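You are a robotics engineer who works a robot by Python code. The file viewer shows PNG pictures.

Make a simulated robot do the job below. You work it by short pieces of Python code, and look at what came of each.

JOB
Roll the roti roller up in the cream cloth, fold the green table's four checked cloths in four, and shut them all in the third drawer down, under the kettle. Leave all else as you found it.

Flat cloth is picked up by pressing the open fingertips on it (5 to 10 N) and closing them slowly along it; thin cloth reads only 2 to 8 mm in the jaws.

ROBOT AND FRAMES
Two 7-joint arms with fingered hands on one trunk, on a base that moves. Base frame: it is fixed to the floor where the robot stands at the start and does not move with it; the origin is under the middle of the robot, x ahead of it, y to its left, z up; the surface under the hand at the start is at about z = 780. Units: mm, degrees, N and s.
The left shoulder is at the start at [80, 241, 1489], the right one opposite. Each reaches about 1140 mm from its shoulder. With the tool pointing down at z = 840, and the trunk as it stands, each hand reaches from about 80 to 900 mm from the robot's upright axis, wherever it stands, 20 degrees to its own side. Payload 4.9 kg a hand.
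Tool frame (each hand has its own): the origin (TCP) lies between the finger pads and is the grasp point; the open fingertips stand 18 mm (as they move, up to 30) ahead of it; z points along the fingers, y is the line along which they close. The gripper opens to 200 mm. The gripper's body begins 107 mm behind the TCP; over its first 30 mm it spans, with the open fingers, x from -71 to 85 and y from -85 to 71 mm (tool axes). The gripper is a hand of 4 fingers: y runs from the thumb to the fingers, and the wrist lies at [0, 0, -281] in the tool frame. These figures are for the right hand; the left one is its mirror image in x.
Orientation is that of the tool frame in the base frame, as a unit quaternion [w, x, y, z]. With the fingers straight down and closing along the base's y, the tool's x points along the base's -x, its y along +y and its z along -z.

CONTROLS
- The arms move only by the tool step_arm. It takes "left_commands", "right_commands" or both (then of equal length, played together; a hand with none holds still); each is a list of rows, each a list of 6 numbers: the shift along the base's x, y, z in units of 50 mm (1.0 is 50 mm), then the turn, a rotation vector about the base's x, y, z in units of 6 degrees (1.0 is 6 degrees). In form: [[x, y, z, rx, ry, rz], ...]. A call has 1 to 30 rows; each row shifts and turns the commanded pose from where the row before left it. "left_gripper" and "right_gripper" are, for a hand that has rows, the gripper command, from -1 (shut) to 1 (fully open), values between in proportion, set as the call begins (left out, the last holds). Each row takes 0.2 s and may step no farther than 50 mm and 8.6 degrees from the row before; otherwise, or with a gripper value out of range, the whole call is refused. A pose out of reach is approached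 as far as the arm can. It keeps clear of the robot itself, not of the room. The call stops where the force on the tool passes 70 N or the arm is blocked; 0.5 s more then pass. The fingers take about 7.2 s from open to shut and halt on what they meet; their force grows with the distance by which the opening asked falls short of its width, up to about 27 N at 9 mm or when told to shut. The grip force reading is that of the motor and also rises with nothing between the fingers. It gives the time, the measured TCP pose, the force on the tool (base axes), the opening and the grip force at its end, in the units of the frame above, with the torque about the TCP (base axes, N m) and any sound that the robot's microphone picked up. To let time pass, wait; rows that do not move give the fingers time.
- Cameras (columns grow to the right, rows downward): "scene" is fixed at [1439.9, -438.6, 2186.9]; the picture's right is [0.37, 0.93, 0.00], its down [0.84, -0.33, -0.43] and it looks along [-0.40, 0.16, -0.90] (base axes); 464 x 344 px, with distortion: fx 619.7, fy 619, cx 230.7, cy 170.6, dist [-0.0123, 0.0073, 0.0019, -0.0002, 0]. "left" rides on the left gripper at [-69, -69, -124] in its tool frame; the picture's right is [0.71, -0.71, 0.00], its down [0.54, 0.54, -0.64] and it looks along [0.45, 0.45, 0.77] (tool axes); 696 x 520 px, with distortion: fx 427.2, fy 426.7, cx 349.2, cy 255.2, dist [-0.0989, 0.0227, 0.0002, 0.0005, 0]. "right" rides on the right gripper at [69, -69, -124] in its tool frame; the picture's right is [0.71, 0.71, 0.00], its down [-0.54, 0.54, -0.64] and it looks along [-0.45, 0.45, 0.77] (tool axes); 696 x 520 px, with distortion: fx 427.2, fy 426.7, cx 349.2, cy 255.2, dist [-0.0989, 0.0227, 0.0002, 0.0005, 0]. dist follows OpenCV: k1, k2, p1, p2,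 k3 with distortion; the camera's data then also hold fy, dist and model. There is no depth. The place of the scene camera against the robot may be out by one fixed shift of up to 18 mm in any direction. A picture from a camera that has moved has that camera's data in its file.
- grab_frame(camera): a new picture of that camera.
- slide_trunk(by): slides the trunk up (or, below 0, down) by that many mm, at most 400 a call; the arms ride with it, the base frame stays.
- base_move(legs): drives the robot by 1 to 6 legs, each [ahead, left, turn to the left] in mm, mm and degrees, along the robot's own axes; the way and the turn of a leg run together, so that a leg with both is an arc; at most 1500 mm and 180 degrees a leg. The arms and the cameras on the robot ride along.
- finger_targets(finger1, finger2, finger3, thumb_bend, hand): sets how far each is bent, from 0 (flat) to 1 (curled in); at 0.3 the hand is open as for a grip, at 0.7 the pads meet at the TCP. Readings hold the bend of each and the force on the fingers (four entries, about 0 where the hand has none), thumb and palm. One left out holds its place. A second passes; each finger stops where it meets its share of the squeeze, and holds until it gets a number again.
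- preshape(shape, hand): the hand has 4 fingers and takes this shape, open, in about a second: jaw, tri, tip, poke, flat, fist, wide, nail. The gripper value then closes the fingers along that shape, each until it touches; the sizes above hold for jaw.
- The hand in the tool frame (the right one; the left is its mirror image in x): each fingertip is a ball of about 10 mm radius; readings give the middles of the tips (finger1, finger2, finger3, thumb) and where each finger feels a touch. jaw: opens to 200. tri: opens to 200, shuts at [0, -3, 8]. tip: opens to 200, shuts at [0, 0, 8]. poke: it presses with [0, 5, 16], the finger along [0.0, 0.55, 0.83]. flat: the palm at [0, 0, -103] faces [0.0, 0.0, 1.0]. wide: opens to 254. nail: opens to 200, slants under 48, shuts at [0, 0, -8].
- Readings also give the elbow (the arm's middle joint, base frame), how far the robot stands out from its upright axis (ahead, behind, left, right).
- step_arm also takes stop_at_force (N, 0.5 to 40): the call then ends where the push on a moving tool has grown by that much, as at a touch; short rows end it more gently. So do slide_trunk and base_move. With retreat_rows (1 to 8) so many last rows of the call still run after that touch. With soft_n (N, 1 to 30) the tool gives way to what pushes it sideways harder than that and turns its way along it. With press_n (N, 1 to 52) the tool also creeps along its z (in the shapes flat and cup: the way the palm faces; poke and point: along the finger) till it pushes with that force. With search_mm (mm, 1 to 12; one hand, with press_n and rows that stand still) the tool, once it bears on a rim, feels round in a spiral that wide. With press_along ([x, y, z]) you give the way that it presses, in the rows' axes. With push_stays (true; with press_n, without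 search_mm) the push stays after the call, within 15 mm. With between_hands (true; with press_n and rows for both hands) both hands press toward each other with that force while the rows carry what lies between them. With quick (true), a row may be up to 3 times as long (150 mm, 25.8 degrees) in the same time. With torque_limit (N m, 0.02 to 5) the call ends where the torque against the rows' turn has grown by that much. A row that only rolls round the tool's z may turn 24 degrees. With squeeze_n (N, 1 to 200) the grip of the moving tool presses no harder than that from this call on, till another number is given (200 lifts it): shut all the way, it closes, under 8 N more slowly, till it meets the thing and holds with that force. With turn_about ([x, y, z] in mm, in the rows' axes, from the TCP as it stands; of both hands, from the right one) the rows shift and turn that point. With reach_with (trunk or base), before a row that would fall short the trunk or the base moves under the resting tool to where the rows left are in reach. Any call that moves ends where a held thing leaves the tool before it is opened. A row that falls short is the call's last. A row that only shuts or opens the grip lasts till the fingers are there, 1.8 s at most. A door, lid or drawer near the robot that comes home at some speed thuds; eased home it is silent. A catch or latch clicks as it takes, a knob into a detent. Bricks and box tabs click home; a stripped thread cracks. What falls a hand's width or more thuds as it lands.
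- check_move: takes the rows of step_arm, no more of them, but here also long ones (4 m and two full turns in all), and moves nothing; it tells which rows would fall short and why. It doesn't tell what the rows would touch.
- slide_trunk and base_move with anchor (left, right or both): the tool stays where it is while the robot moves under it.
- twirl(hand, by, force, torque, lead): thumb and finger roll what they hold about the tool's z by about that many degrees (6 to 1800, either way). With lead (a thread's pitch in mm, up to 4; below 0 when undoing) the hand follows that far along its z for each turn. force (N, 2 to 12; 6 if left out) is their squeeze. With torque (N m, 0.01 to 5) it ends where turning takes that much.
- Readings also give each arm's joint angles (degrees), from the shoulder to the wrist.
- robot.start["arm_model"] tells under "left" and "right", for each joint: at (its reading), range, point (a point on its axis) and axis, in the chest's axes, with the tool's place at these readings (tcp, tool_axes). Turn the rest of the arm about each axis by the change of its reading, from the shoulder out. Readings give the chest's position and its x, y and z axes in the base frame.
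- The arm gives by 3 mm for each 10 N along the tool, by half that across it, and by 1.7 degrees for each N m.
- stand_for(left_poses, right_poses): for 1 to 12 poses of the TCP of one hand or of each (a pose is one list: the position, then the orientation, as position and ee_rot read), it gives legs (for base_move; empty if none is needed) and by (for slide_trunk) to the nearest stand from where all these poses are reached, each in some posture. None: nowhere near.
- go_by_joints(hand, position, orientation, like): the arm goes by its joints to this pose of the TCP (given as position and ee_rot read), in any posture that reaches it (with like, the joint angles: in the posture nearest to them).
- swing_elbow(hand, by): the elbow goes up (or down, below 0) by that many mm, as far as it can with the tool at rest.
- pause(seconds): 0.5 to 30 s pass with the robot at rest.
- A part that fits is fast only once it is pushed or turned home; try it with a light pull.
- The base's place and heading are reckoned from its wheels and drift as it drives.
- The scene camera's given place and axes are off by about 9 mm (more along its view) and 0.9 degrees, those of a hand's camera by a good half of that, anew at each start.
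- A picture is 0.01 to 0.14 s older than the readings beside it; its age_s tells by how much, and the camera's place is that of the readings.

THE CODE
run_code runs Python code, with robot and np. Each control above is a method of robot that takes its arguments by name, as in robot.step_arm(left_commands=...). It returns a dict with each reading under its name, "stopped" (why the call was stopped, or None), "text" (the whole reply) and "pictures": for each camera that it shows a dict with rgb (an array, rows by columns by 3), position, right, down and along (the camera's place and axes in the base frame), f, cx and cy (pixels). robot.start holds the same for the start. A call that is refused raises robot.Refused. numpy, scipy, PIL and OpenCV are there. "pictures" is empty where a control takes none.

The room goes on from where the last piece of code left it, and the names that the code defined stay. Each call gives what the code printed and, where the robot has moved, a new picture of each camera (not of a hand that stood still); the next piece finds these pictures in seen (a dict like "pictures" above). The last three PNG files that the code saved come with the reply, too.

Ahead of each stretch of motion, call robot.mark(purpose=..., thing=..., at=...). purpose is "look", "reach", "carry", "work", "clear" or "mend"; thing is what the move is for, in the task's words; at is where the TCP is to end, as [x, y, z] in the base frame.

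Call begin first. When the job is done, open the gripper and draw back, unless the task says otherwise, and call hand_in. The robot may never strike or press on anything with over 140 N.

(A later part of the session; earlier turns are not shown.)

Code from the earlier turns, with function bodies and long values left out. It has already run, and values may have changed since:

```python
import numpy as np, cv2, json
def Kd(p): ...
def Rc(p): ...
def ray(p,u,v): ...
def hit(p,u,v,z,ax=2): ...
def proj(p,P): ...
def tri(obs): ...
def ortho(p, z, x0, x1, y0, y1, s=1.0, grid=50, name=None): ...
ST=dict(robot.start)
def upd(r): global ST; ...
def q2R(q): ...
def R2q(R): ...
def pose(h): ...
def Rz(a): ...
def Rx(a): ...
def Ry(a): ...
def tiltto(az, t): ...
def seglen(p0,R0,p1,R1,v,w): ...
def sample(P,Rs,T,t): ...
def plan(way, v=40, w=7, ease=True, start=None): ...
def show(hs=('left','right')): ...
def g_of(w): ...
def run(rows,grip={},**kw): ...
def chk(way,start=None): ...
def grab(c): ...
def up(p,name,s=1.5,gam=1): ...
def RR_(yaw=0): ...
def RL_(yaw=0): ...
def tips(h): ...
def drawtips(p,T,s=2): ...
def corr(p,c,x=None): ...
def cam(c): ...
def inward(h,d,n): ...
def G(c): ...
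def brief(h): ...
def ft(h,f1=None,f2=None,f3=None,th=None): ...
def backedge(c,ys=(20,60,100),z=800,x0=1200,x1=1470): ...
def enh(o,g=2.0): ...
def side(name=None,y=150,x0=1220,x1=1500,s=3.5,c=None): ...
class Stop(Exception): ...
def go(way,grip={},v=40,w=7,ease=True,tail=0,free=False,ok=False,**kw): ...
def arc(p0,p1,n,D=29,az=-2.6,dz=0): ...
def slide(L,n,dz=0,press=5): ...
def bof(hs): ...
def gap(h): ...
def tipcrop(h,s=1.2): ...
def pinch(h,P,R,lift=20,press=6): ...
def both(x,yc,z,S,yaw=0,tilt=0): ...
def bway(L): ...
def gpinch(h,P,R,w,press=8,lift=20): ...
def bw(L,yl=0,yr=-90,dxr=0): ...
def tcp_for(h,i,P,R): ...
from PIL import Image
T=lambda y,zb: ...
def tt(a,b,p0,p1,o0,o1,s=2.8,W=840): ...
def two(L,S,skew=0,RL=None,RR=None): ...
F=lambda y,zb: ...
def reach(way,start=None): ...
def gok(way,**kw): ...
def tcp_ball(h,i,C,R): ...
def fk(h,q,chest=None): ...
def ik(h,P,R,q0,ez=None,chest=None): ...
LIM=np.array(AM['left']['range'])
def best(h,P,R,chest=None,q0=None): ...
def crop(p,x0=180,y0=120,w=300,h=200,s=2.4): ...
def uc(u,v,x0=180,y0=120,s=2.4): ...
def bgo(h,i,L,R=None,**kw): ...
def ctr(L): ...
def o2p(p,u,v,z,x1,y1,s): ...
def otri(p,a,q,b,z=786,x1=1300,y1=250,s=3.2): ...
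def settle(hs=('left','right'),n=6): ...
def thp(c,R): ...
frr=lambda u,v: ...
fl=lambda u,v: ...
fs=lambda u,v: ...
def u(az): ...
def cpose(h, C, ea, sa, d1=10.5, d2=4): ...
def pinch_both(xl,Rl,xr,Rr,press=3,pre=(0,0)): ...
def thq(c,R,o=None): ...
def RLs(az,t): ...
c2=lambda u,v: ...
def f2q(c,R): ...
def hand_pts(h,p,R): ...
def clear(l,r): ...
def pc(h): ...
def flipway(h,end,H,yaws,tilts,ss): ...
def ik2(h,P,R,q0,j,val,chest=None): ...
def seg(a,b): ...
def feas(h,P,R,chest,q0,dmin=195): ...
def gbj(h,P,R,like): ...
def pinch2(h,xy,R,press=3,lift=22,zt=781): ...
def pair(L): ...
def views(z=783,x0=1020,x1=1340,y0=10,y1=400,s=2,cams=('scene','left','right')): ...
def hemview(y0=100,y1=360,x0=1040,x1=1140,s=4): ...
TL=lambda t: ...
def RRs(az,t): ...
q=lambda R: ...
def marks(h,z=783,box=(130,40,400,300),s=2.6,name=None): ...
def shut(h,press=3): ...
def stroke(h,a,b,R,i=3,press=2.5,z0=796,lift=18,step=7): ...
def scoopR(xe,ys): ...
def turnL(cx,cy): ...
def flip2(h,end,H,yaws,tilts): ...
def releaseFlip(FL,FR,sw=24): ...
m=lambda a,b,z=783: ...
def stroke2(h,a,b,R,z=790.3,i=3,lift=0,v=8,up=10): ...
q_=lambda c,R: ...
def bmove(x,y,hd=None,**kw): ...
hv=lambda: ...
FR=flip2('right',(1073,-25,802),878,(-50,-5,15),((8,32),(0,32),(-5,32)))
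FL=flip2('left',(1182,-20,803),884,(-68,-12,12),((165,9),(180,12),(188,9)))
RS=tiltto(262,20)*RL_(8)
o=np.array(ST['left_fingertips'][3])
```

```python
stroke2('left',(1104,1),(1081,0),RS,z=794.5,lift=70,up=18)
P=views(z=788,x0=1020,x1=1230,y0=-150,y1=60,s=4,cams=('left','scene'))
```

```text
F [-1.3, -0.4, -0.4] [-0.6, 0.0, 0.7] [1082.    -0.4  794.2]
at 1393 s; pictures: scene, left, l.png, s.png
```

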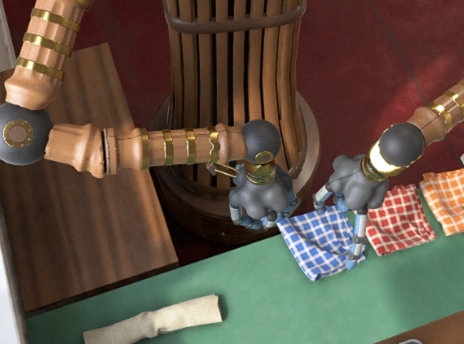

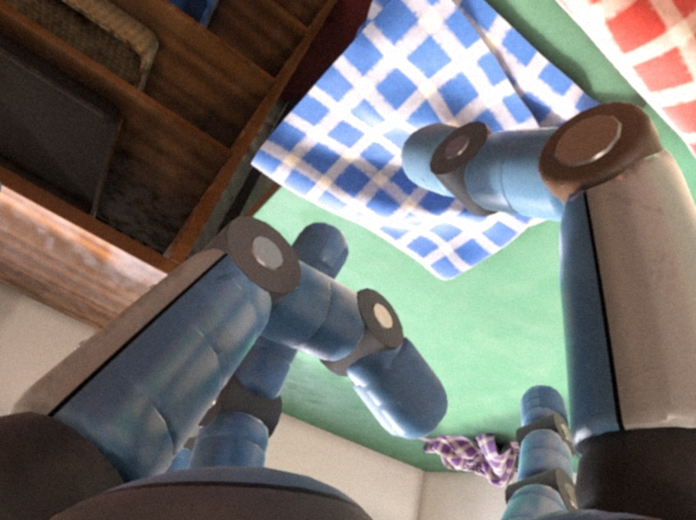

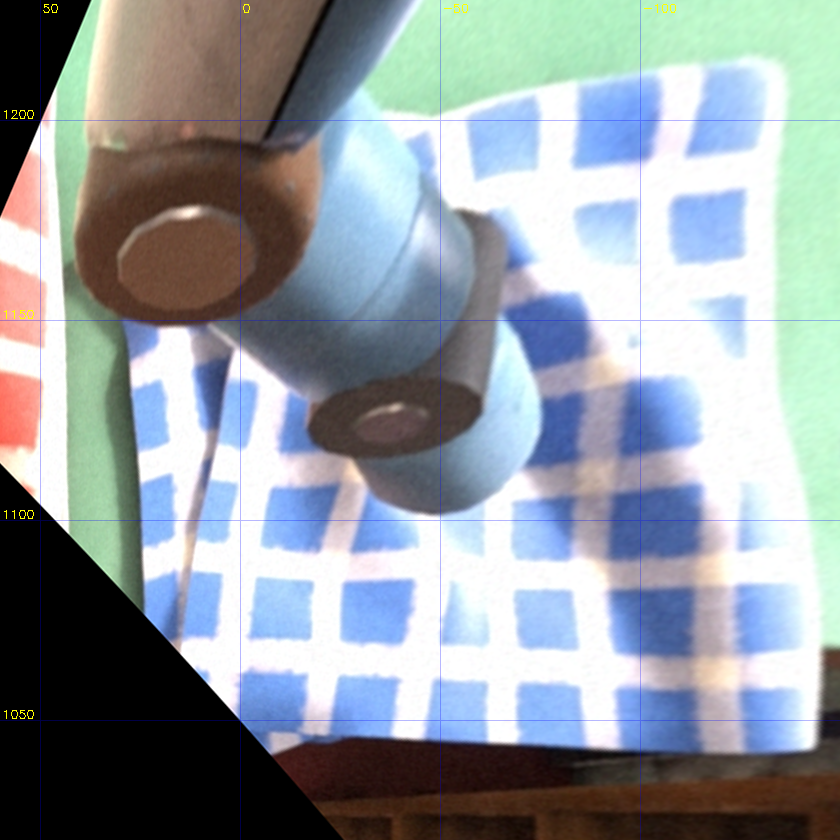

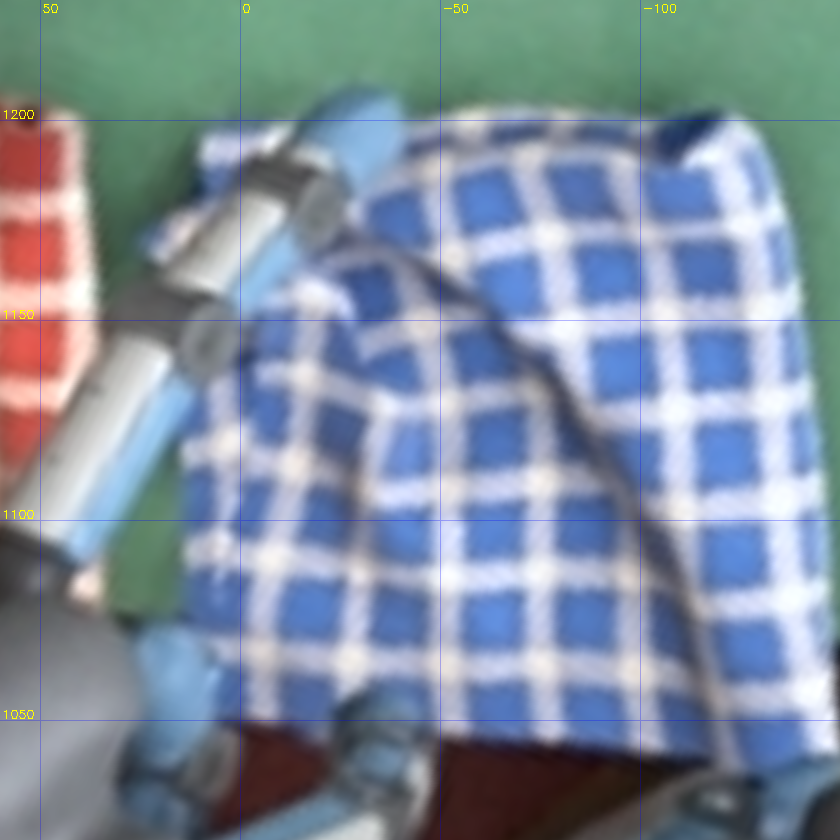

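```python
def RQ(h,t,lean=21,hd=0):
    # both hands side by side, thumbs toward the robot; t: tilt of the fingers away from the robot
    R=tiltto(0,t)*(tiltto(90,lean)*RR_(-90) if h=='right' else tiltto(270,lean)*RL_(-90))
    return Rz(hd)*R
def XE(y): return 1071.3+(y+0)*.0155 if y<0 else 1071.3+y*.025
def qway(yl,yr,L,xl=None,xr=None,zt=781,lean=21):
    W={}
    for h,y,x in (('left',yl,xl),('right',yr,xr)):
        x=XE(y) if x is None else x
        W[h]=[thq((x+dx,y,z+zt-781),RQ(h,t,lean)) for dx,z,t in L]
    return W
yl,yr=-8,-122
L=[(-40,850,20),(-48,790,42),(-44,760,46),(-10.4,760,46),(-10.4,781,42),(-5,791,28),(0,795,5)]
W=qway(yl,yr,L)
print([clear(a,b) for a,b in zip(W['left'],W['right'])])
chk(W)
C0=np.array(ST['chest position'])
```

```text
[(57, (np.int64(3), np.int64(3))), (57, (np.int64(3), np.int64(3))), (57, (np.int64(3), np.int64(3))), (57, (np.int64(3), np.int64(3))), (57, (np.int64(3), np.int64(3))), (57, (np.int64(3), np.int64(3))), (57, (np.int64(3), np.int64(3)))]
left hand would fall short: row 6 (row 6: joint 3 at its end (1 is at the shoulder); short by 5.0 mm and 2.0 degrees; another posture of the arm reaches the last pose; with reach_with the robot looks for a place from which the rows are in reach)
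left fingertips at the last pose, as now bent (base frame): [[1094.0, 39.0, 847.0], [1113.0, -8.0, 797.0], [1102.0, 129.0, 763.0], [1059.0, -8.0, 793.0]]
right fingertips at the last pose, as now bent (base frame): [[1091.0, 3.0, 862.0], [1129.0, -121.0, 799.0], [1091.0, -120.0, 866.0], [1085.0, -122.0, 797.0]]
at 1393 s; pictures: scene
```

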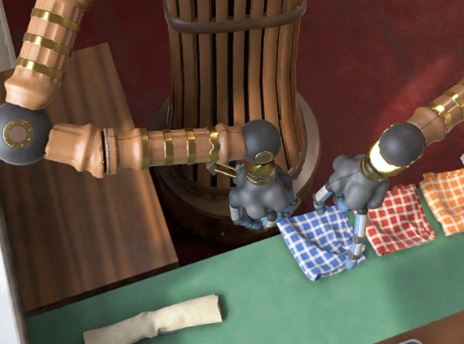

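```python
print(LIM)
def bestB(h,P,R,B,zc,q0=None):
    # B=(x,y,heading) of the base, zc chest height
    a=Rz(B[2]);H=Rz(ST['robot x, y, heading'][2]);C=np.array(ST['chest position'],float)
    c=np.array([B[0],B[1],zc])+a.apply([8,0,0]);T=H*a.inv()
    s=best(h,C+T.apply(np.array(P,float)-c),T*R,None,q0)
    return s
for B in ((553,-53,-12),(470,-55,0),(420,-55,0),(370,-55,0)):
  for zc in (1440,1340):
    print(B,zc,[[bestB(h,p,R,B,zc)[1::2] for p,R in (W[h][2],W[h][3],W[h][6],(np.array([1210,W[h][6][0][1],980.]),W[h][6][1]))] for h in W])
```

```text
[[-107.  107.]
 [ -66.  124.]
 [-147.  147.]
 [   2.  147.]
 [-164.  164.]
 [-115.  115.]
 [-172.  172.]]
(553, -53, -12) 1440 [[(-7, np.float64(0.0)), (-3, np.float64(0.0)), (29, np.float64(0.0)), (30, np.float64(0.0))], [(6, np.float64(0.0)), (11, np.float64(0.0)), (42, np.float64(0.0)), (37, np.float64(0.0))]]
(553, -53, -12) 1340 [[(-3, np.float64(0.0)), (2, np.float64(0.0)), (24, np.float64(0.0)), (30, np.float64(0.0))], [(11, np.float64(0.0)), (16, np.float64(0.0)), (34, np.float64(0.0)), (33, np.float64(0.0))]]
(470, -55, 0) 1440 [[(12, np.float64(0.0)), (18, np.float64(0.0)), (42, np.float64(0.0)), (41, np.float64(0.0))], [(11, np.float64(0.0)), (16, np.float64(0.0)), (44, np.float64(0.0)), (38, np.float64(0.0))]]
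(470, -55, 0) 1340 [[(17, np.float64(0.0)), (22, np.float64(0.0)), (35, np.float64(0.0)), (37, np.float64(0.0))], [(15, np.float64(0.0)), (21, np.float64(0.0)), (36, np.float64(0.0)), (33, np.float64(0.0))]]
(420, -55, 0) 1440 [[(21, np.float64(0.0)), (28, np.float64(0.0)), (47, np.float64(0.0)), (44, np.float64(0.0))], [(19, np.float64(0.0)), (26, np.float64(0.0)), (47, np.float64(0.0)), (40, np.float64(0.0))]]
(420, -55, 0) 1340 [[(25, np.float64(0.0)), (30, np.float64(0.0)), (40, np.float64(0.0)), (39, np.float64(0.0))], [(23, np.float64(0.0)), (30, np.float64(0.0)), (39, np.float64(0.0)), (35, np.float64(0.0))]]
(370, -55, 0) 1440 [[(30, np.float64(0.0)), (30, np.float64(0.0)), (51, np.float64(0.0)), (46, np.float64(0.0))], [(29, np.float64(0.0)), (31, np.float64(0.0)), (50, np.float64(0.0)), (42, np.float64(0.0))]]
(370, -55, 0) 1340 [[(30, np.float64(0.0)), (31, np.float64(0.0)), (44, np.float64(0.0)), (40, np.float64(0.0))], [(30, np.float64(0.0)), (34, np.float64(0.0)), (42, np.float64(0.0)), (36, np.float64(0.0))]]
at 1393 s; pictures: none, as the robot has not moved
```

```python
robot.mark(purpose='reach',thing='blue checked cloth',at=[1055,-8,850])
ft('right',.88,.58,None,.58);ft('left',None,.58,.88,.58)
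bmove(405,-55,0)
W=qway(yl+25,yr-25,[(-60,870,15)]);W2=qway(yl,yr,[(-48,835,24)])
gok({h:W[h]+W2[h] for h in W},v=30,w=8)
ft('right',None,.60,None,.625);ft('left',None,.60,None,.625)
P=views(z=783,x0=1020,x1=1230,y0=-190,y1=60,s=3.6)
```

```text
right 1394.0 [1059.7, -189.9, 889.7] F [0.4, 0.7, -1.1] w 90.7 g 0.0 b [0.35, 0.57, 1.0, 0.57] tips [[97.0, 9.9], [41.9, 8.2], [25.5, -57.2], [-42.2, 7.9]] 
left 1395.3 [1076.8, -34.4, 885.3] F [-0.9, -1.0, -1.8] w 67.0 g 0.0 b [1.0, 0.58, 0.37, 0.57] tips [[25.8, -57.1], [39.3, 7.7], [93.5, 11.2], [-42.2, 7.7]] 
None [401.4, -55.5, 0.1]
right 1403.7 [1043.4, -123.9, 851.8] F [-0.7, -0.9, -0.7] w 25.9 g 0.0 b [0.85, 0.6, 1.0, 0.62] tips [[-16.1, -23.5], [35.1, 8.2], [24.7, -58.1], [-24.7, 4.0]] 
left 1404.8 [1044.3, -5.3, 851.7] F [-0.4, -0.6, -0.6] w 57.6 g 0.1 b [1.0, 0.6, 0.85, 0.62] tips [[26.2, -57.2], [35.3, 7.8], [-15.3, -23.5], [-27.0, 5.7]]
at 1405 s; pictures: scene, right, left, s.png, l.png, r.png
```

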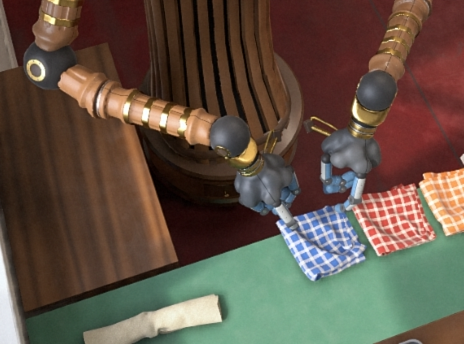

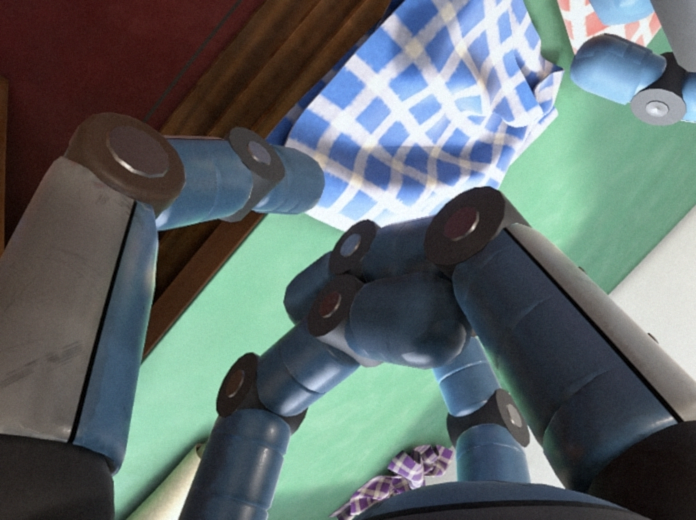

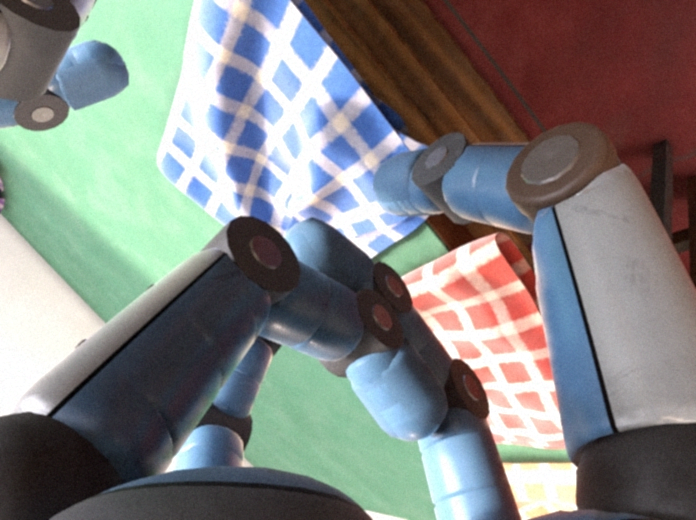

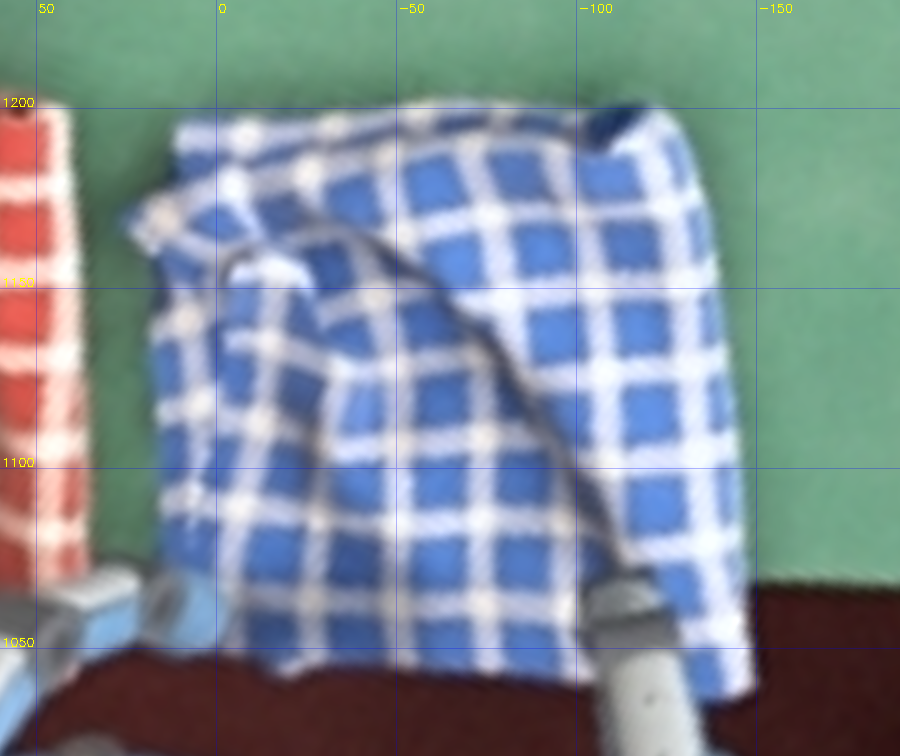

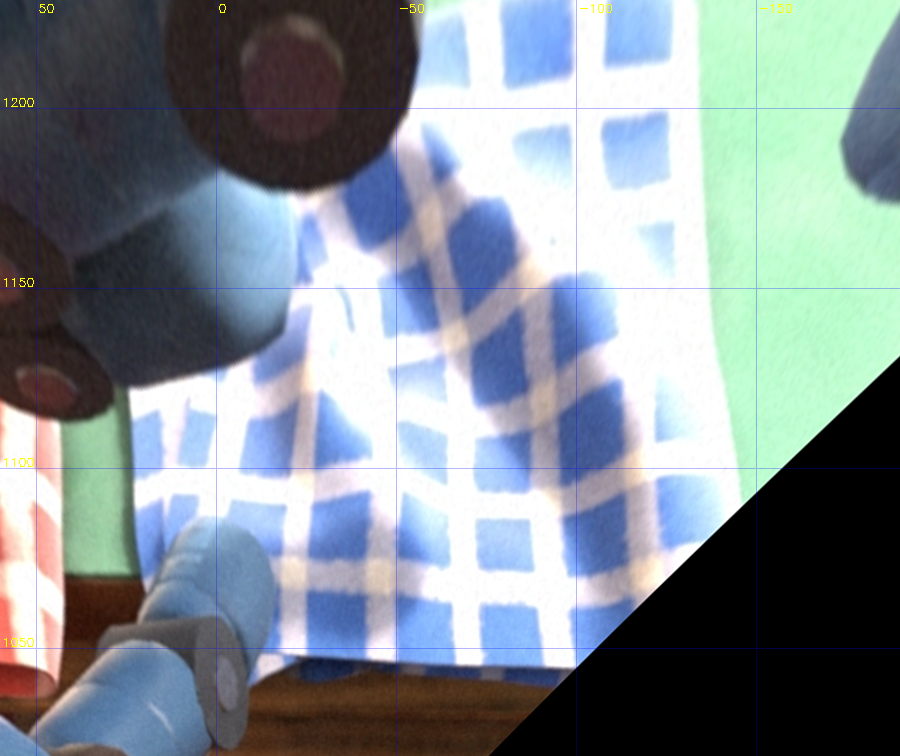

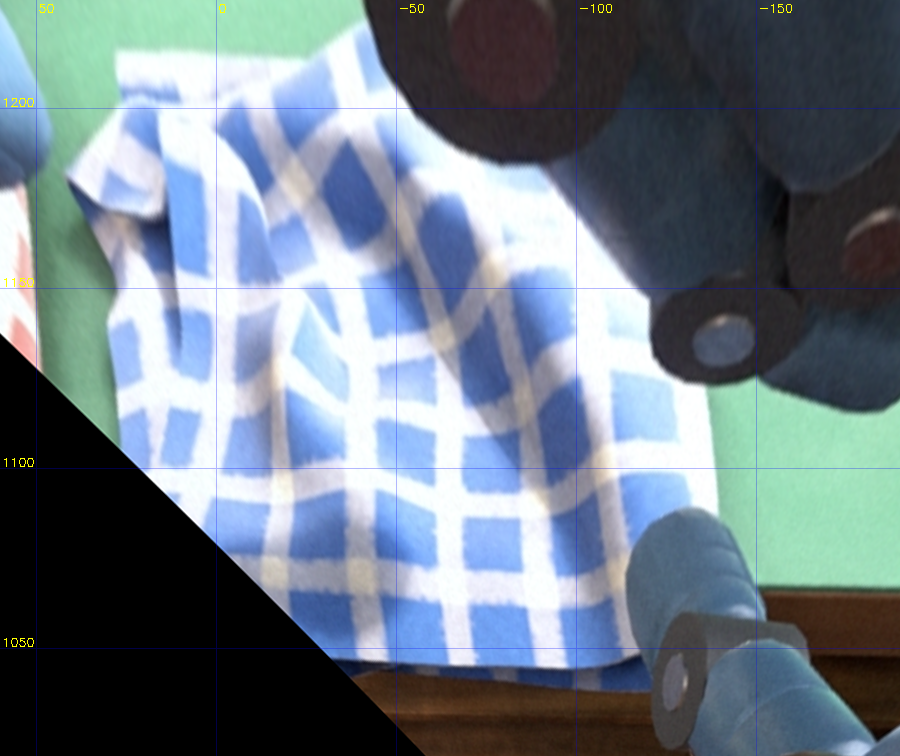

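```python
def XE(y): return 1070.7+.0205*y
THo=np.array([0,-27.,6.5])
robot.mark(purpose='work',thing='blue checked cloth',at=[1097,-8,803])
ft('right',None,.53,None,.625);ft('left',None,.53,None,.625)
def both(n=None):
    return np.hstack([crop(G('left'),150,40,400,260,2),crop(G('right'),150,40,400,260,2)])
gok(qway(yl,yr,[(-52,795,44),(-48,757,50),(-25,755,50),(-10.6,757,50)]),v=12,w=6);brief('left');brief('right');fr=[both()]
gok(qway(yl,yr,[(-10.4,781,46),(-8.5,787,38)]),v=7,w=5);brief('left');brief('right');fr.append(both())
Image.fromarray(np.vstack(fr)).save('o.png')
```

```text
right 1405.8 [1043.4, -123.9, 851.8] F [-0.7, -0.9, -0.8] w 26.6 g 0.1 b [0.85, 0.53, 1.0, 0.63] tips [[-16.1, -23.5], [51.9, 7.6], [24.7, -58.1], [-24.8, 5.3]] 
left 1406.7 [1044.3, -5.3, 851.7] F [-0.5, -0.3, -0.7] w 57.2 g 0.0 b [1.0, 0.53, 0.85, 0.63] tips [[26.2, -57.2], [51.6, 8.2], [-15.3, -23.5], [-24.9, 5.2]] 
left 1409.2 [1072.8, -5.6, 781.7] F [0.2, -1.0, -1.4] w 56.9 g 0.0 b [1.0, 0.53, 0.86, 0.63] tips [[26.2, -57.2], [51.6, 8.2], [-15.3, -23.5], [-24.9, 5.2]] 
right 1409.2 [1069.8, -124.4, 781.3] F [-0.7, -0.4, 0.0] w 31.3 g 0.0 b [0.85, 0.53, 1.0, 0.62] tips [[-16.1, -23.5], [51.9, 7.6], [24.7, -58.1], [-30.5, 7.7]] 
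left 1411.8 [1079.8, -5.8, 807.8] F [-0.8, -0.8, -2.1] w 57.2 g 0.7 b [1.0, 0.53, 0.86, 0.63] tips [[26.2, -57.2], [51.6, 8.2], [-15.3, -23.5], [-24.9, 5.2]] 
right 1411.8 [1078.3, -124.4, 807.8] F [0.0, -0.9, 0.0] w 31.3 g 0.1 b [0.85, 0.53, 1.0, 0.62] tips [[-16.1, -23.5], [51.9, 7.6], [24.7, -58.1], [-30.5, 7.7]]
at 1412 s; pictures: scene, right, left, o.png
```

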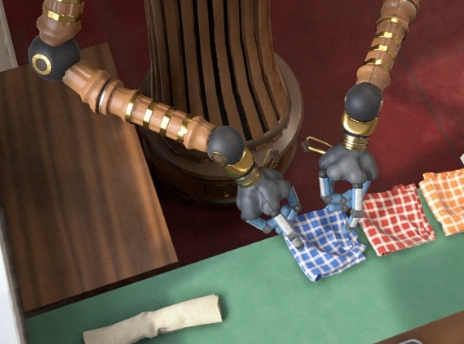

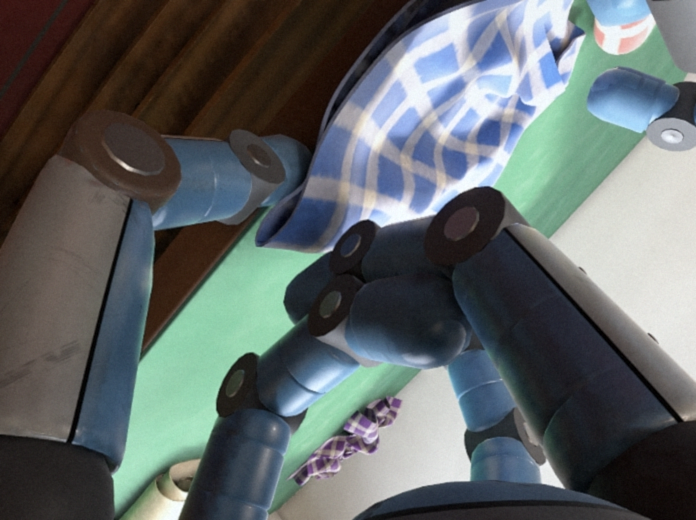

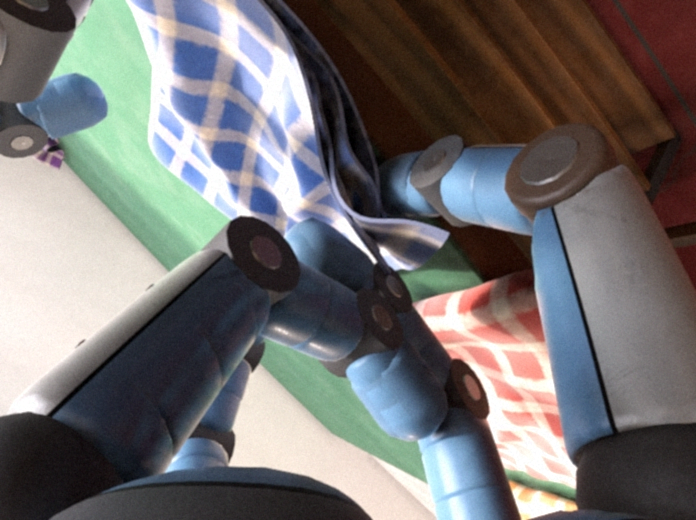

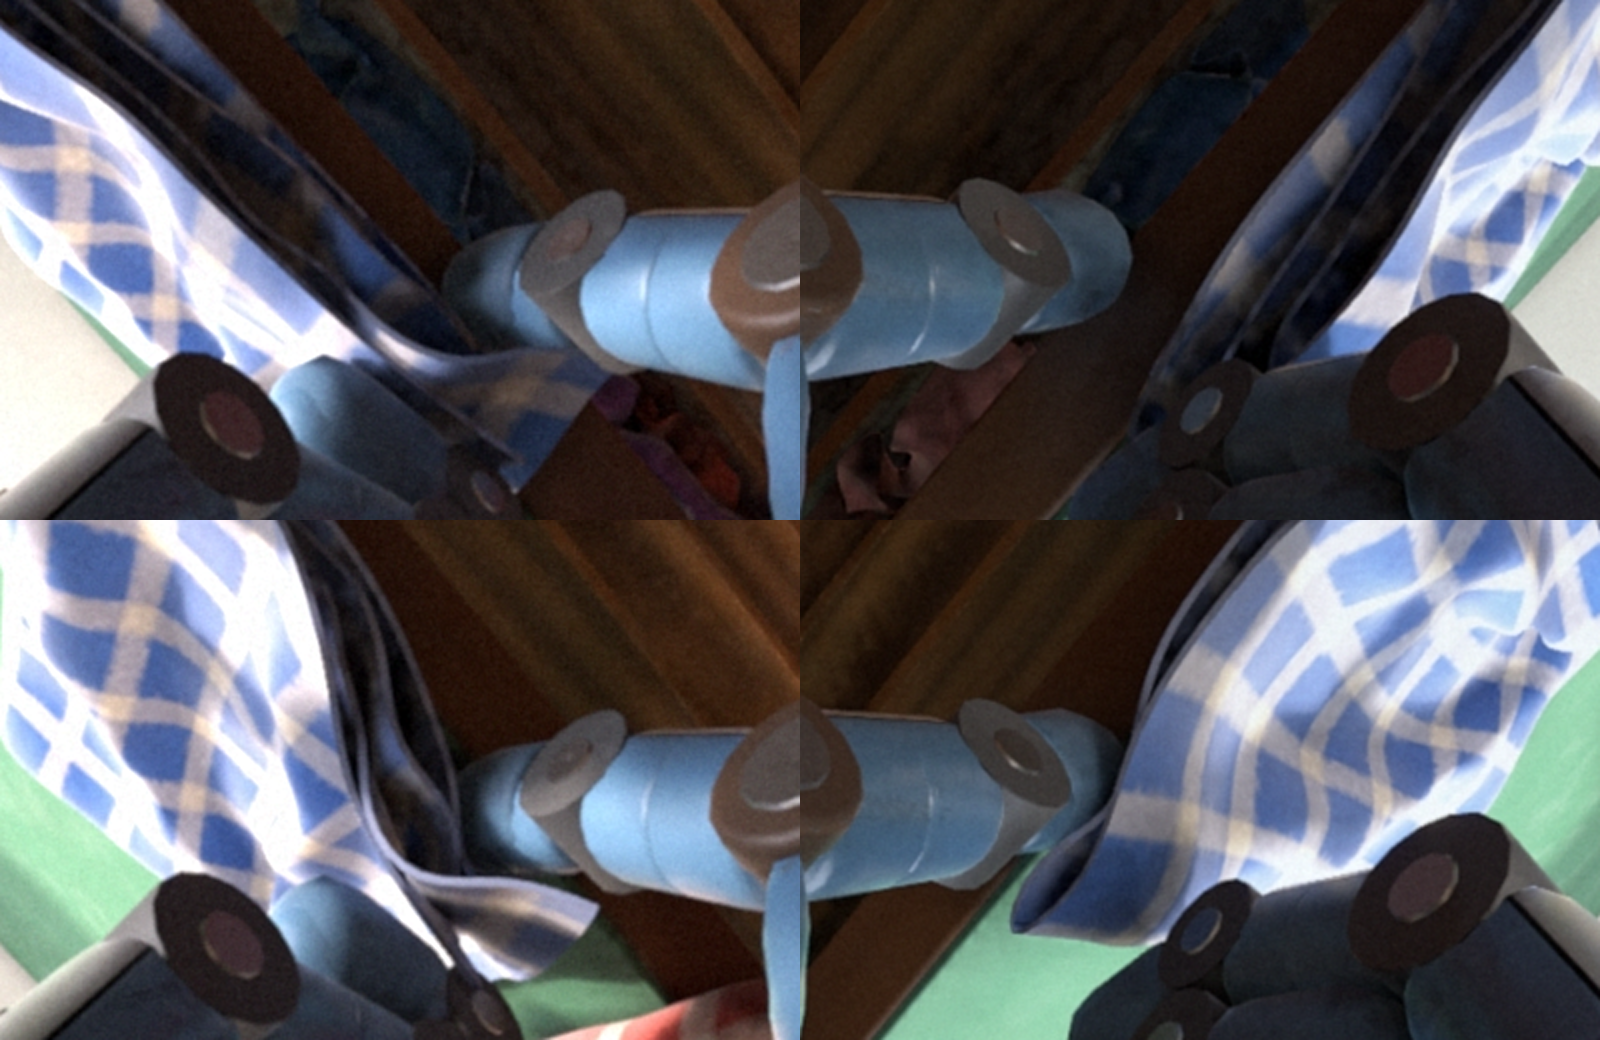

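```python
import inspect
brief() if callable(brief) and len(inspect.signature(brief).parameters)==0 else None
```

```text
at 1412 s; pictures: none, as the robot has not moved
```

```python
brief('left');brief('right');print(tips('left'),tips('right'),ST['robot x, y, heading'])
Image.fromarray(both()).save('b.png')
p=G('scene');Image.fromarray(cv2.resize(p['rgb'],None,fx=3,fy=3,interpolation=cv2.INTER_CUBIC)).save('s.png')
import linecache
ks=sorted([k for k in linecache.cache if k.startswith('code')],key=lambda s:int(s[4:]) if s[4:].isdigit() else 0);print(ks[-5:])
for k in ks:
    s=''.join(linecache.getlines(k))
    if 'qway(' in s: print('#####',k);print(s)
```

```text
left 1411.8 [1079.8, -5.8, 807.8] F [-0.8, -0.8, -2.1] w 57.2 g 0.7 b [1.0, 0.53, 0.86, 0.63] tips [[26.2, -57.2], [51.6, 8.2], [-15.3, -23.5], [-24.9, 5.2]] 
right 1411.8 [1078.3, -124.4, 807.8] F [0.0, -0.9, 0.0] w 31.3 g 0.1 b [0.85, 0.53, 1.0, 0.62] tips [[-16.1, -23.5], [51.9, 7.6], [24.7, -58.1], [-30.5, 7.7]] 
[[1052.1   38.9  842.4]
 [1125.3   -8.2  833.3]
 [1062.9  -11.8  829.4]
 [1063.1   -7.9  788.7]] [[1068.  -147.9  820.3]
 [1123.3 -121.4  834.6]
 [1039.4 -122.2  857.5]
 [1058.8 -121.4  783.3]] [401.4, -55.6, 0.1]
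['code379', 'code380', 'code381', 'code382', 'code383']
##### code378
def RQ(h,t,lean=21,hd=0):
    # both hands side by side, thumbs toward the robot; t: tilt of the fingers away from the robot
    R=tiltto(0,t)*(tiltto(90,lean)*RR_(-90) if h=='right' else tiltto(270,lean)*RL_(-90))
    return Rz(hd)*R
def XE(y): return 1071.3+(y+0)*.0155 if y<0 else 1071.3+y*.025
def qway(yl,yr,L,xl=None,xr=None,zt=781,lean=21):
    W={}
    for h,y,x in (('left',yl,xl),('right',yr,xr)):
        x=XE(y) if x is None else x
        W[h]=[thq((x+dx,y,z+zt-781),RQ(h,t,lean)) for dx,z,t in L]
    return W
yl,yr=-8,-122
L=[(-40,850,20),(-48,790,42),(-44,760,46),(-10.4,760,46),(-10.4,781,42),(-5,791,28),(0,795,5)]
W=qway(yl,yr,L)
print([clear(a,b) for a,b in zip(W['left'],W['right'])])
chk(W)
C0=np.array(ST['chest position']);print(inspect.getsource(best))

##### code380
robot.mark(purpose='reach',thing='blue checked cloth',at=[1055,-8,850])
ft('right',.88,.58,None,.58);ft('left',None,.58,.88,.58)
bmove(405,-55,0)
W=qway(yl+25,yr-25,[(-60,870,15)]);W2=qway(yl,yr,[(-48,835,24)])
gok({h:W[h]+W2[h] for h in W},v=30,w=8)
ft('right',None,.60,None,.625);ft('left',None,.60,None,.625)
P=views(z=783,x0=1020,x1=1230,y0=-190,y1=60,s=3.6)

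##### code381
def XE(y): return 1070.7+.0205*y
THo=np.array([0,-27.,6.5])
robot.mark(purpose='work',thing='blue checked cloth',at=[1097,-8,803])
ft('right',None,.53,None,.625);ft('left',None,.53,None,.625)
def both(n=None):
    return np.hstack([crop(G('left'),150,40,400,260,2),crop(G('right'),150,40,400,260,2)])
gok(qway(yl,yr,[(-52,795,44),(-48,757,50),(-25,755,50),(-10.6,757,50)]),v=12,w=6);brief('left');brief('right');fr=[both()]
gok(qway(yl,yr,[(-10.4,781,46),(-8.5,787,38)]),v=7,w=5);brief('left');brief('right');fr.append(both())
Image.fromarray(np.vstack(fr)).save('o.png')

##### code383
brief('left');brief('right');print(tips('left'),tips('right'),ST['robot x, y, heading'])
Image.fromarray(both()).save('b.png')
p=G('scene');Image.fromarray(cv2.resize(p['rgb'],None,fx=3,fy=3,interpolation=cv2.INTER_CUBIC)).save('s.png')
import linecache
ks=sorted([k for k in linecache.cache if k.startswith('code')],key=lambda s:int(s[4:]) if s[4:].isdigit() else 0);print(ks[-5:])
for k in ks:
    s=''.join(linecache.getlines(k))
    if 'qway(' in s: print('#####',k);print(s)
at 1412 s; pictures: b.png, s.png
```

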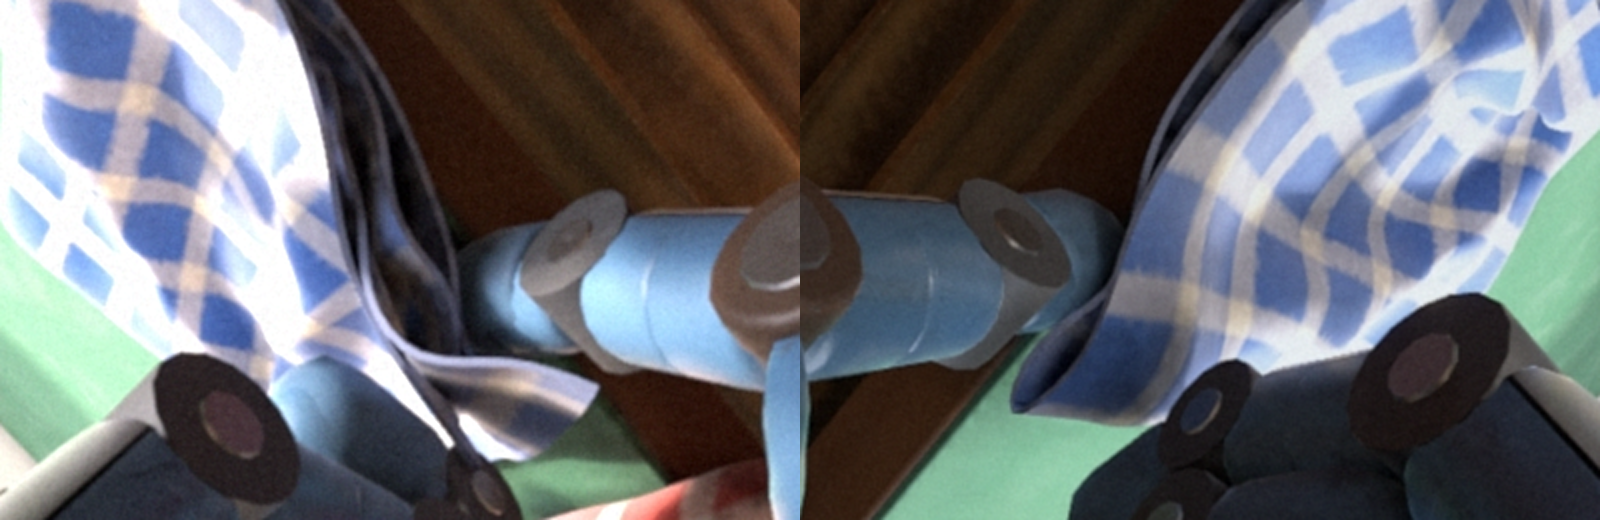

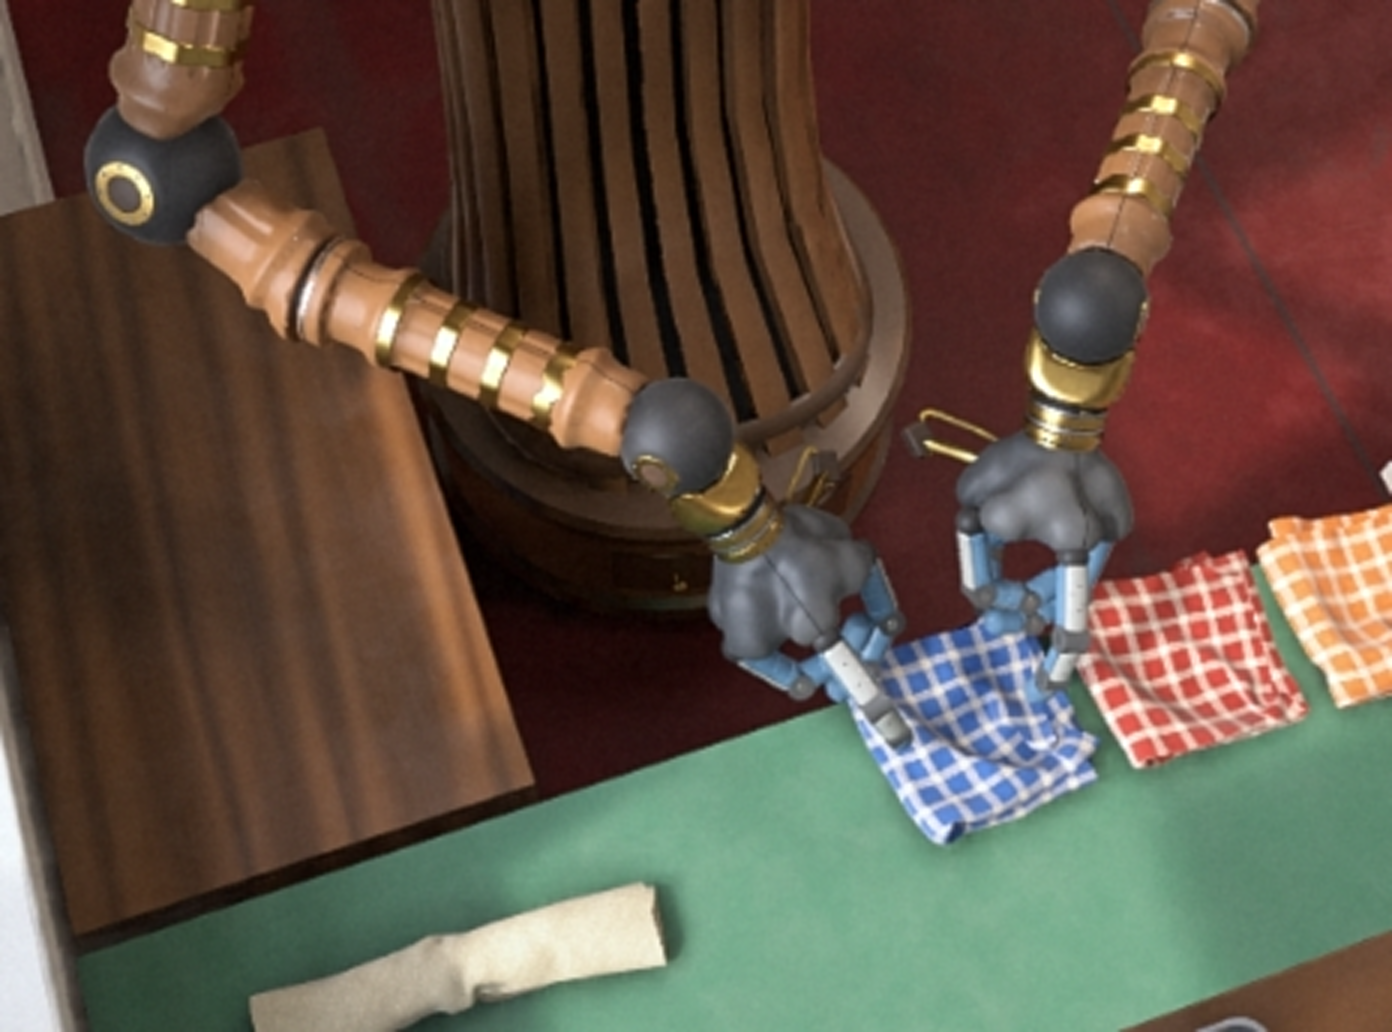

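```python
robot.mark(purpose='work',thing='blue checked cloth',at=[1096,-8,803])
ft('right',None,.62,None,.63);ft('left',None,.62,None,.625)
gok(qway(yl,yr,[(-5.5,791,28),(-3,794,17),(-1,795.5,6)]),v=7,w=5);brief('left');brief('right');print(tips('left')[[1,3]],tips('right')[[1,3]])
Image.fromarray(both()).save('o.png')
```

```text
right 1413.1 [1077.7, -124.1, 807.8] F [0.1, -0.6, -0.6] w 24.5 g 0.1 b [0.85, 0.62, 1.0, 0.63] tips [[-16.1, -23.5], [29.5, 8.6], [24.7, -58.1], [-23.0, 3.7]] 
left 1414.6 [1080.0, -5.7, 807.7] F [-0.2, -0.8, -2.0] w 48.6 g 0.0 b [1.0, 0.62, 0.86, 0.63] tips [[26.2, -57.2], [31.2, 8.3], [-15.3, -23.5], [-19.5, -3.3]] 
left 1417.8 [1096.3, -5.9, 804.8] F [-1.3, -0.9, -2.4] w 45.4 g 0.0 b [1.0, 0.62, 0.86, 0.63] tips [[26.2, -57.2], [31.2, 8.3], [-15.3, -23.5], [-18.3, -6.2]] 
right 1417.8 [1094.0, -124.2, 804.5] F [-1.8, -1.1, -0.3] w 15.8 g 0.0 b [0.85, 0.62, 1.0, 0.64] tips [[-16.1, -23.5], [29.5, 8.6], [24.7, -58.1], [-16.9, -3.0]] 
[[1128.1   -8.8  800.4]
 [1077.5   -4.   808.7]] [[1124.2 -122.4  799.1]
 [1076.9 -125.   805.6]]
at 1418 s; pictures: scene, right, left, o.png
```

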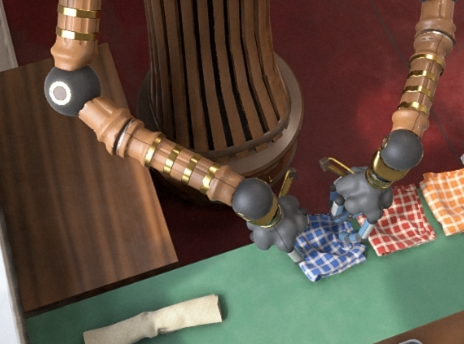

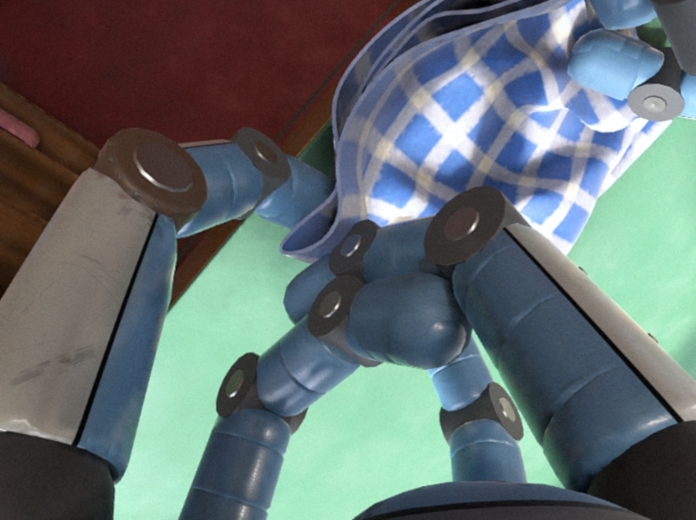

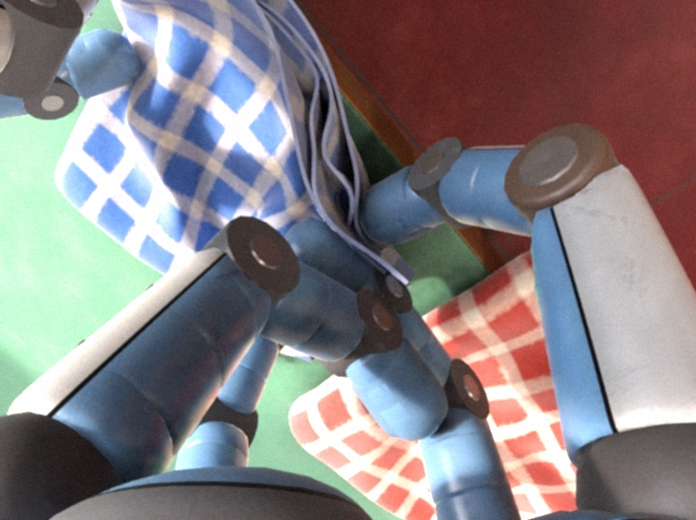

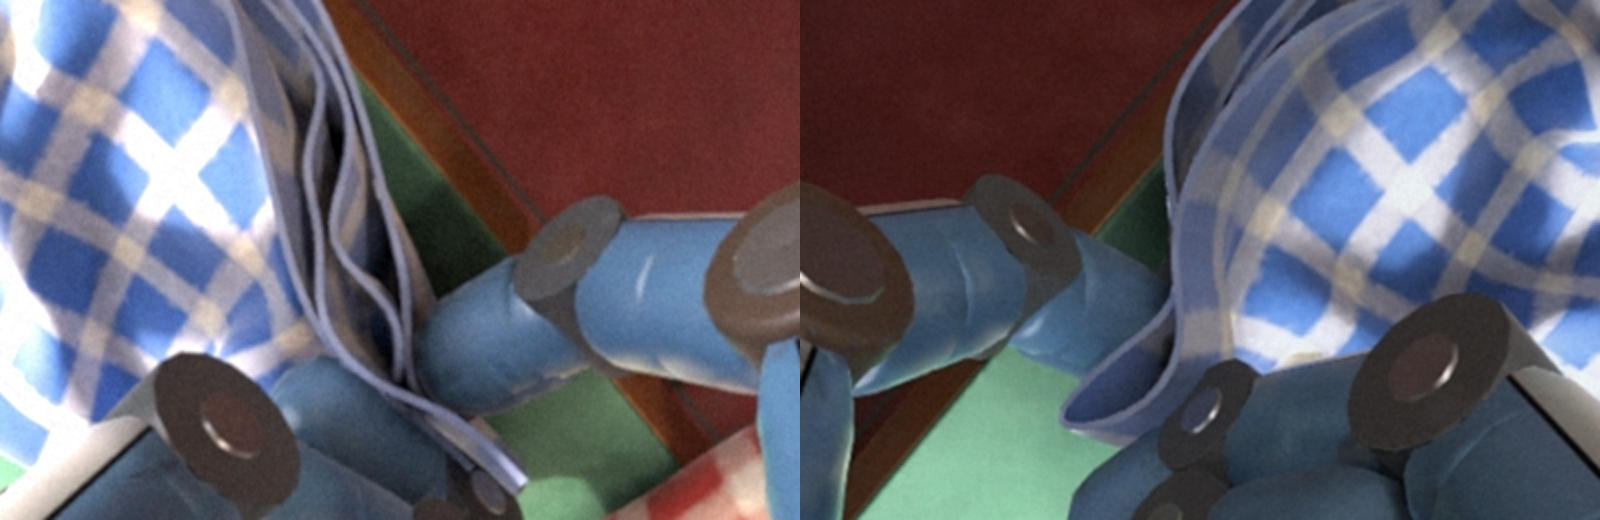

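```python
r=upd(robot.pause(seconds=.5));print(r['text'])
print(tips('left'),tips('right'))
```

```text
clock: 1418.9
left_position: [1096.4, -5.9, 804.5]
left_ee_rot: [0.166, 0.701, 0.687, -0.091]
left_wrist_force: [-1.4, -0.8, -2.2]
left_mean force: [-1.29, -0.87, -2.22]
left_ft_torque: [-0.04, -0.15, 0.2]
left_width: 50.0
left_grasp_force: 0.0
left_shape: fingers
left_bend: [1.0, 0.62, 0.86, 0.63]
left_finger forces: [0.0, 0.0, 0.1, 0.1, 0.1, 0.0]
left_fingertips: [[26.2, -0.7, -57.2], [0.1, 31.2, 8.3], [-15.3, 0.0, -23.5], [0.1, -20.5, -1.4]]
left_joint angles: [39.7, 41.1, -83.5, 83.3, 53.2, -71.0, 37.4]
left_elbow: [734.0, 344.0, 1106.0]
right_position: [1094.0, -124.2, 804.2]
right_ee_rot: [-0.092, 0.689, 0.7, 0.165]
right_wrist_force: [-1.7, -1.0, -0.4]
right_mean force: [-1.69, -0.86, -0.35]
right_ft_torque: [0.04, -0.13, -0.13]
right_width: 16.6
right_grasp_force: 0.1
right_shape: fingers
right_bend: [0.85, 0.62, 1.0, 0.64]
right_finger forces: [0.0, 0.0, 0.1, 0.0, 0.0, 0.0]
right_fingertips: [[-16.1, -0.2, -23.5], [-1.3, 29.5, 8.6], [24.7, 0.4, -58.1], [-0.2, -17.3, -3.2]]
right_joint angles: [43.0, 45.8, -90.4, 84.4, 57.7, -67.2, 39.7]
right_elbow: [744.0, -484.0, 1127.0]
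trunk travel left (down, up): [-458.0, 382.0]
robot x, y, heading: [401.4, -55.6, 0.1]
stands out: [780.0, 300.0, 490.0, 520.0]
chest position: [406.8, -56.5, 1439.4]
chest axes: [[1.0, 0.003, -0.0046], [-0.003, 1.0, 0.0001], [0.0046, -0.0001, 1.0]]
[[1091.    39.   848.2]
 [1128.3   -8.8  800.1]
 [1093.4  -11.8  831.8]
 [1075.9   -5.3  803.6]] [[1092.  -147.6  820.3]
 [1124.2 -122.4  798.8]
 [1087.8 -121.9  867. ]
 [1076.5 -125.5  805.3]]
at 1419 s; pictures: scene, right, left
```

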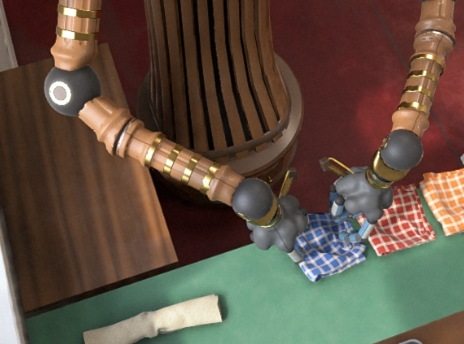

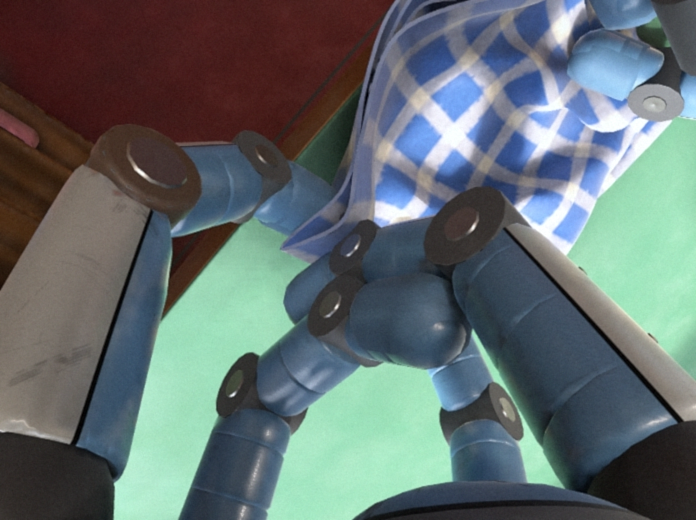

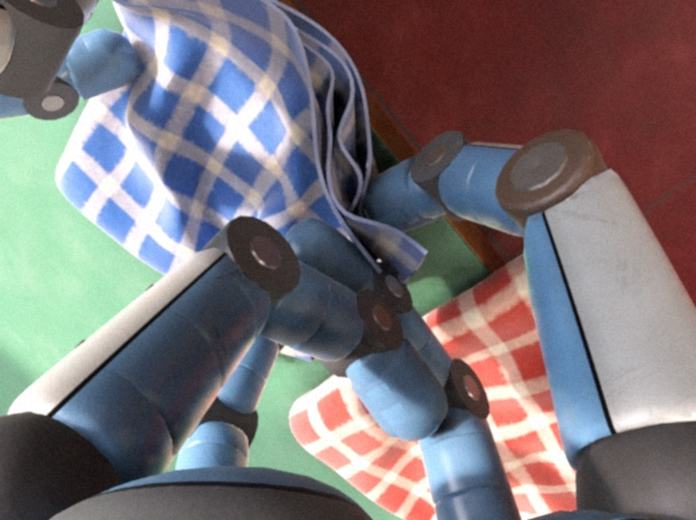

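```python
gok({h:[(pose(h)[0]+[-4,0,-2.5],None)] for h in ('left','right')},v=6)
ft('right',None,.68,None,.64);ft('left',None,.68,None,.64);f0=both()
ft('right',None,.70,None,.70);ft('left',None,.70,None,.70);f1=both()
Image.fromarray(np.vstack([f0,f1])).save('o.png');print(gap('left'),gap('right'))
```

```text
right 1421.8 [1090.0, -124.3, 801.4] F [0.9, -1.4, -0.3] w 13.0 g 0.0 b [0.85, 0.68, 1.0, 0.65] tips [[-16.1, -23.5], [14.0, 7.7], [24.7, -58.1], [-13.7, -4.8]] 
left 1423.3 [1092.3, -5.5, 801.3] F [-1.1, -1.4, -0.7] w 46.1 g 0.1 b [1.0, 0.68, 0.86, 0.65] tips [[26.2, -57.2], [16.3, 7.6], [-15.3, -23.5], [-14.3, -4.0]] 
right 1425.5 [1089.8, -124.4, 802.4] F [-0.6, -0.8, 2.0] w 16.9 g 0.0 b [0.85, 0.66, 1.0, 0.71] tips [[-16.1, -23.5], [15.8, 12.5], [24.7, -58.1], [-4.9, 4.3]] 
left 1426.7 [1091.9, -5.5, 802.6] F [-2.1, -1.3, 2.4] w 53.6 g 0.1 b [1.0, 0.67, 0.86, 0.71] tips [[26.2, -57.2], [14.0, 10.1], [-15.3, -23.5], [-6.9, 5.5]] 
21.4191503099446 21.530211331986504
at 1427 s; pictures: scene, right, left, o.png
```

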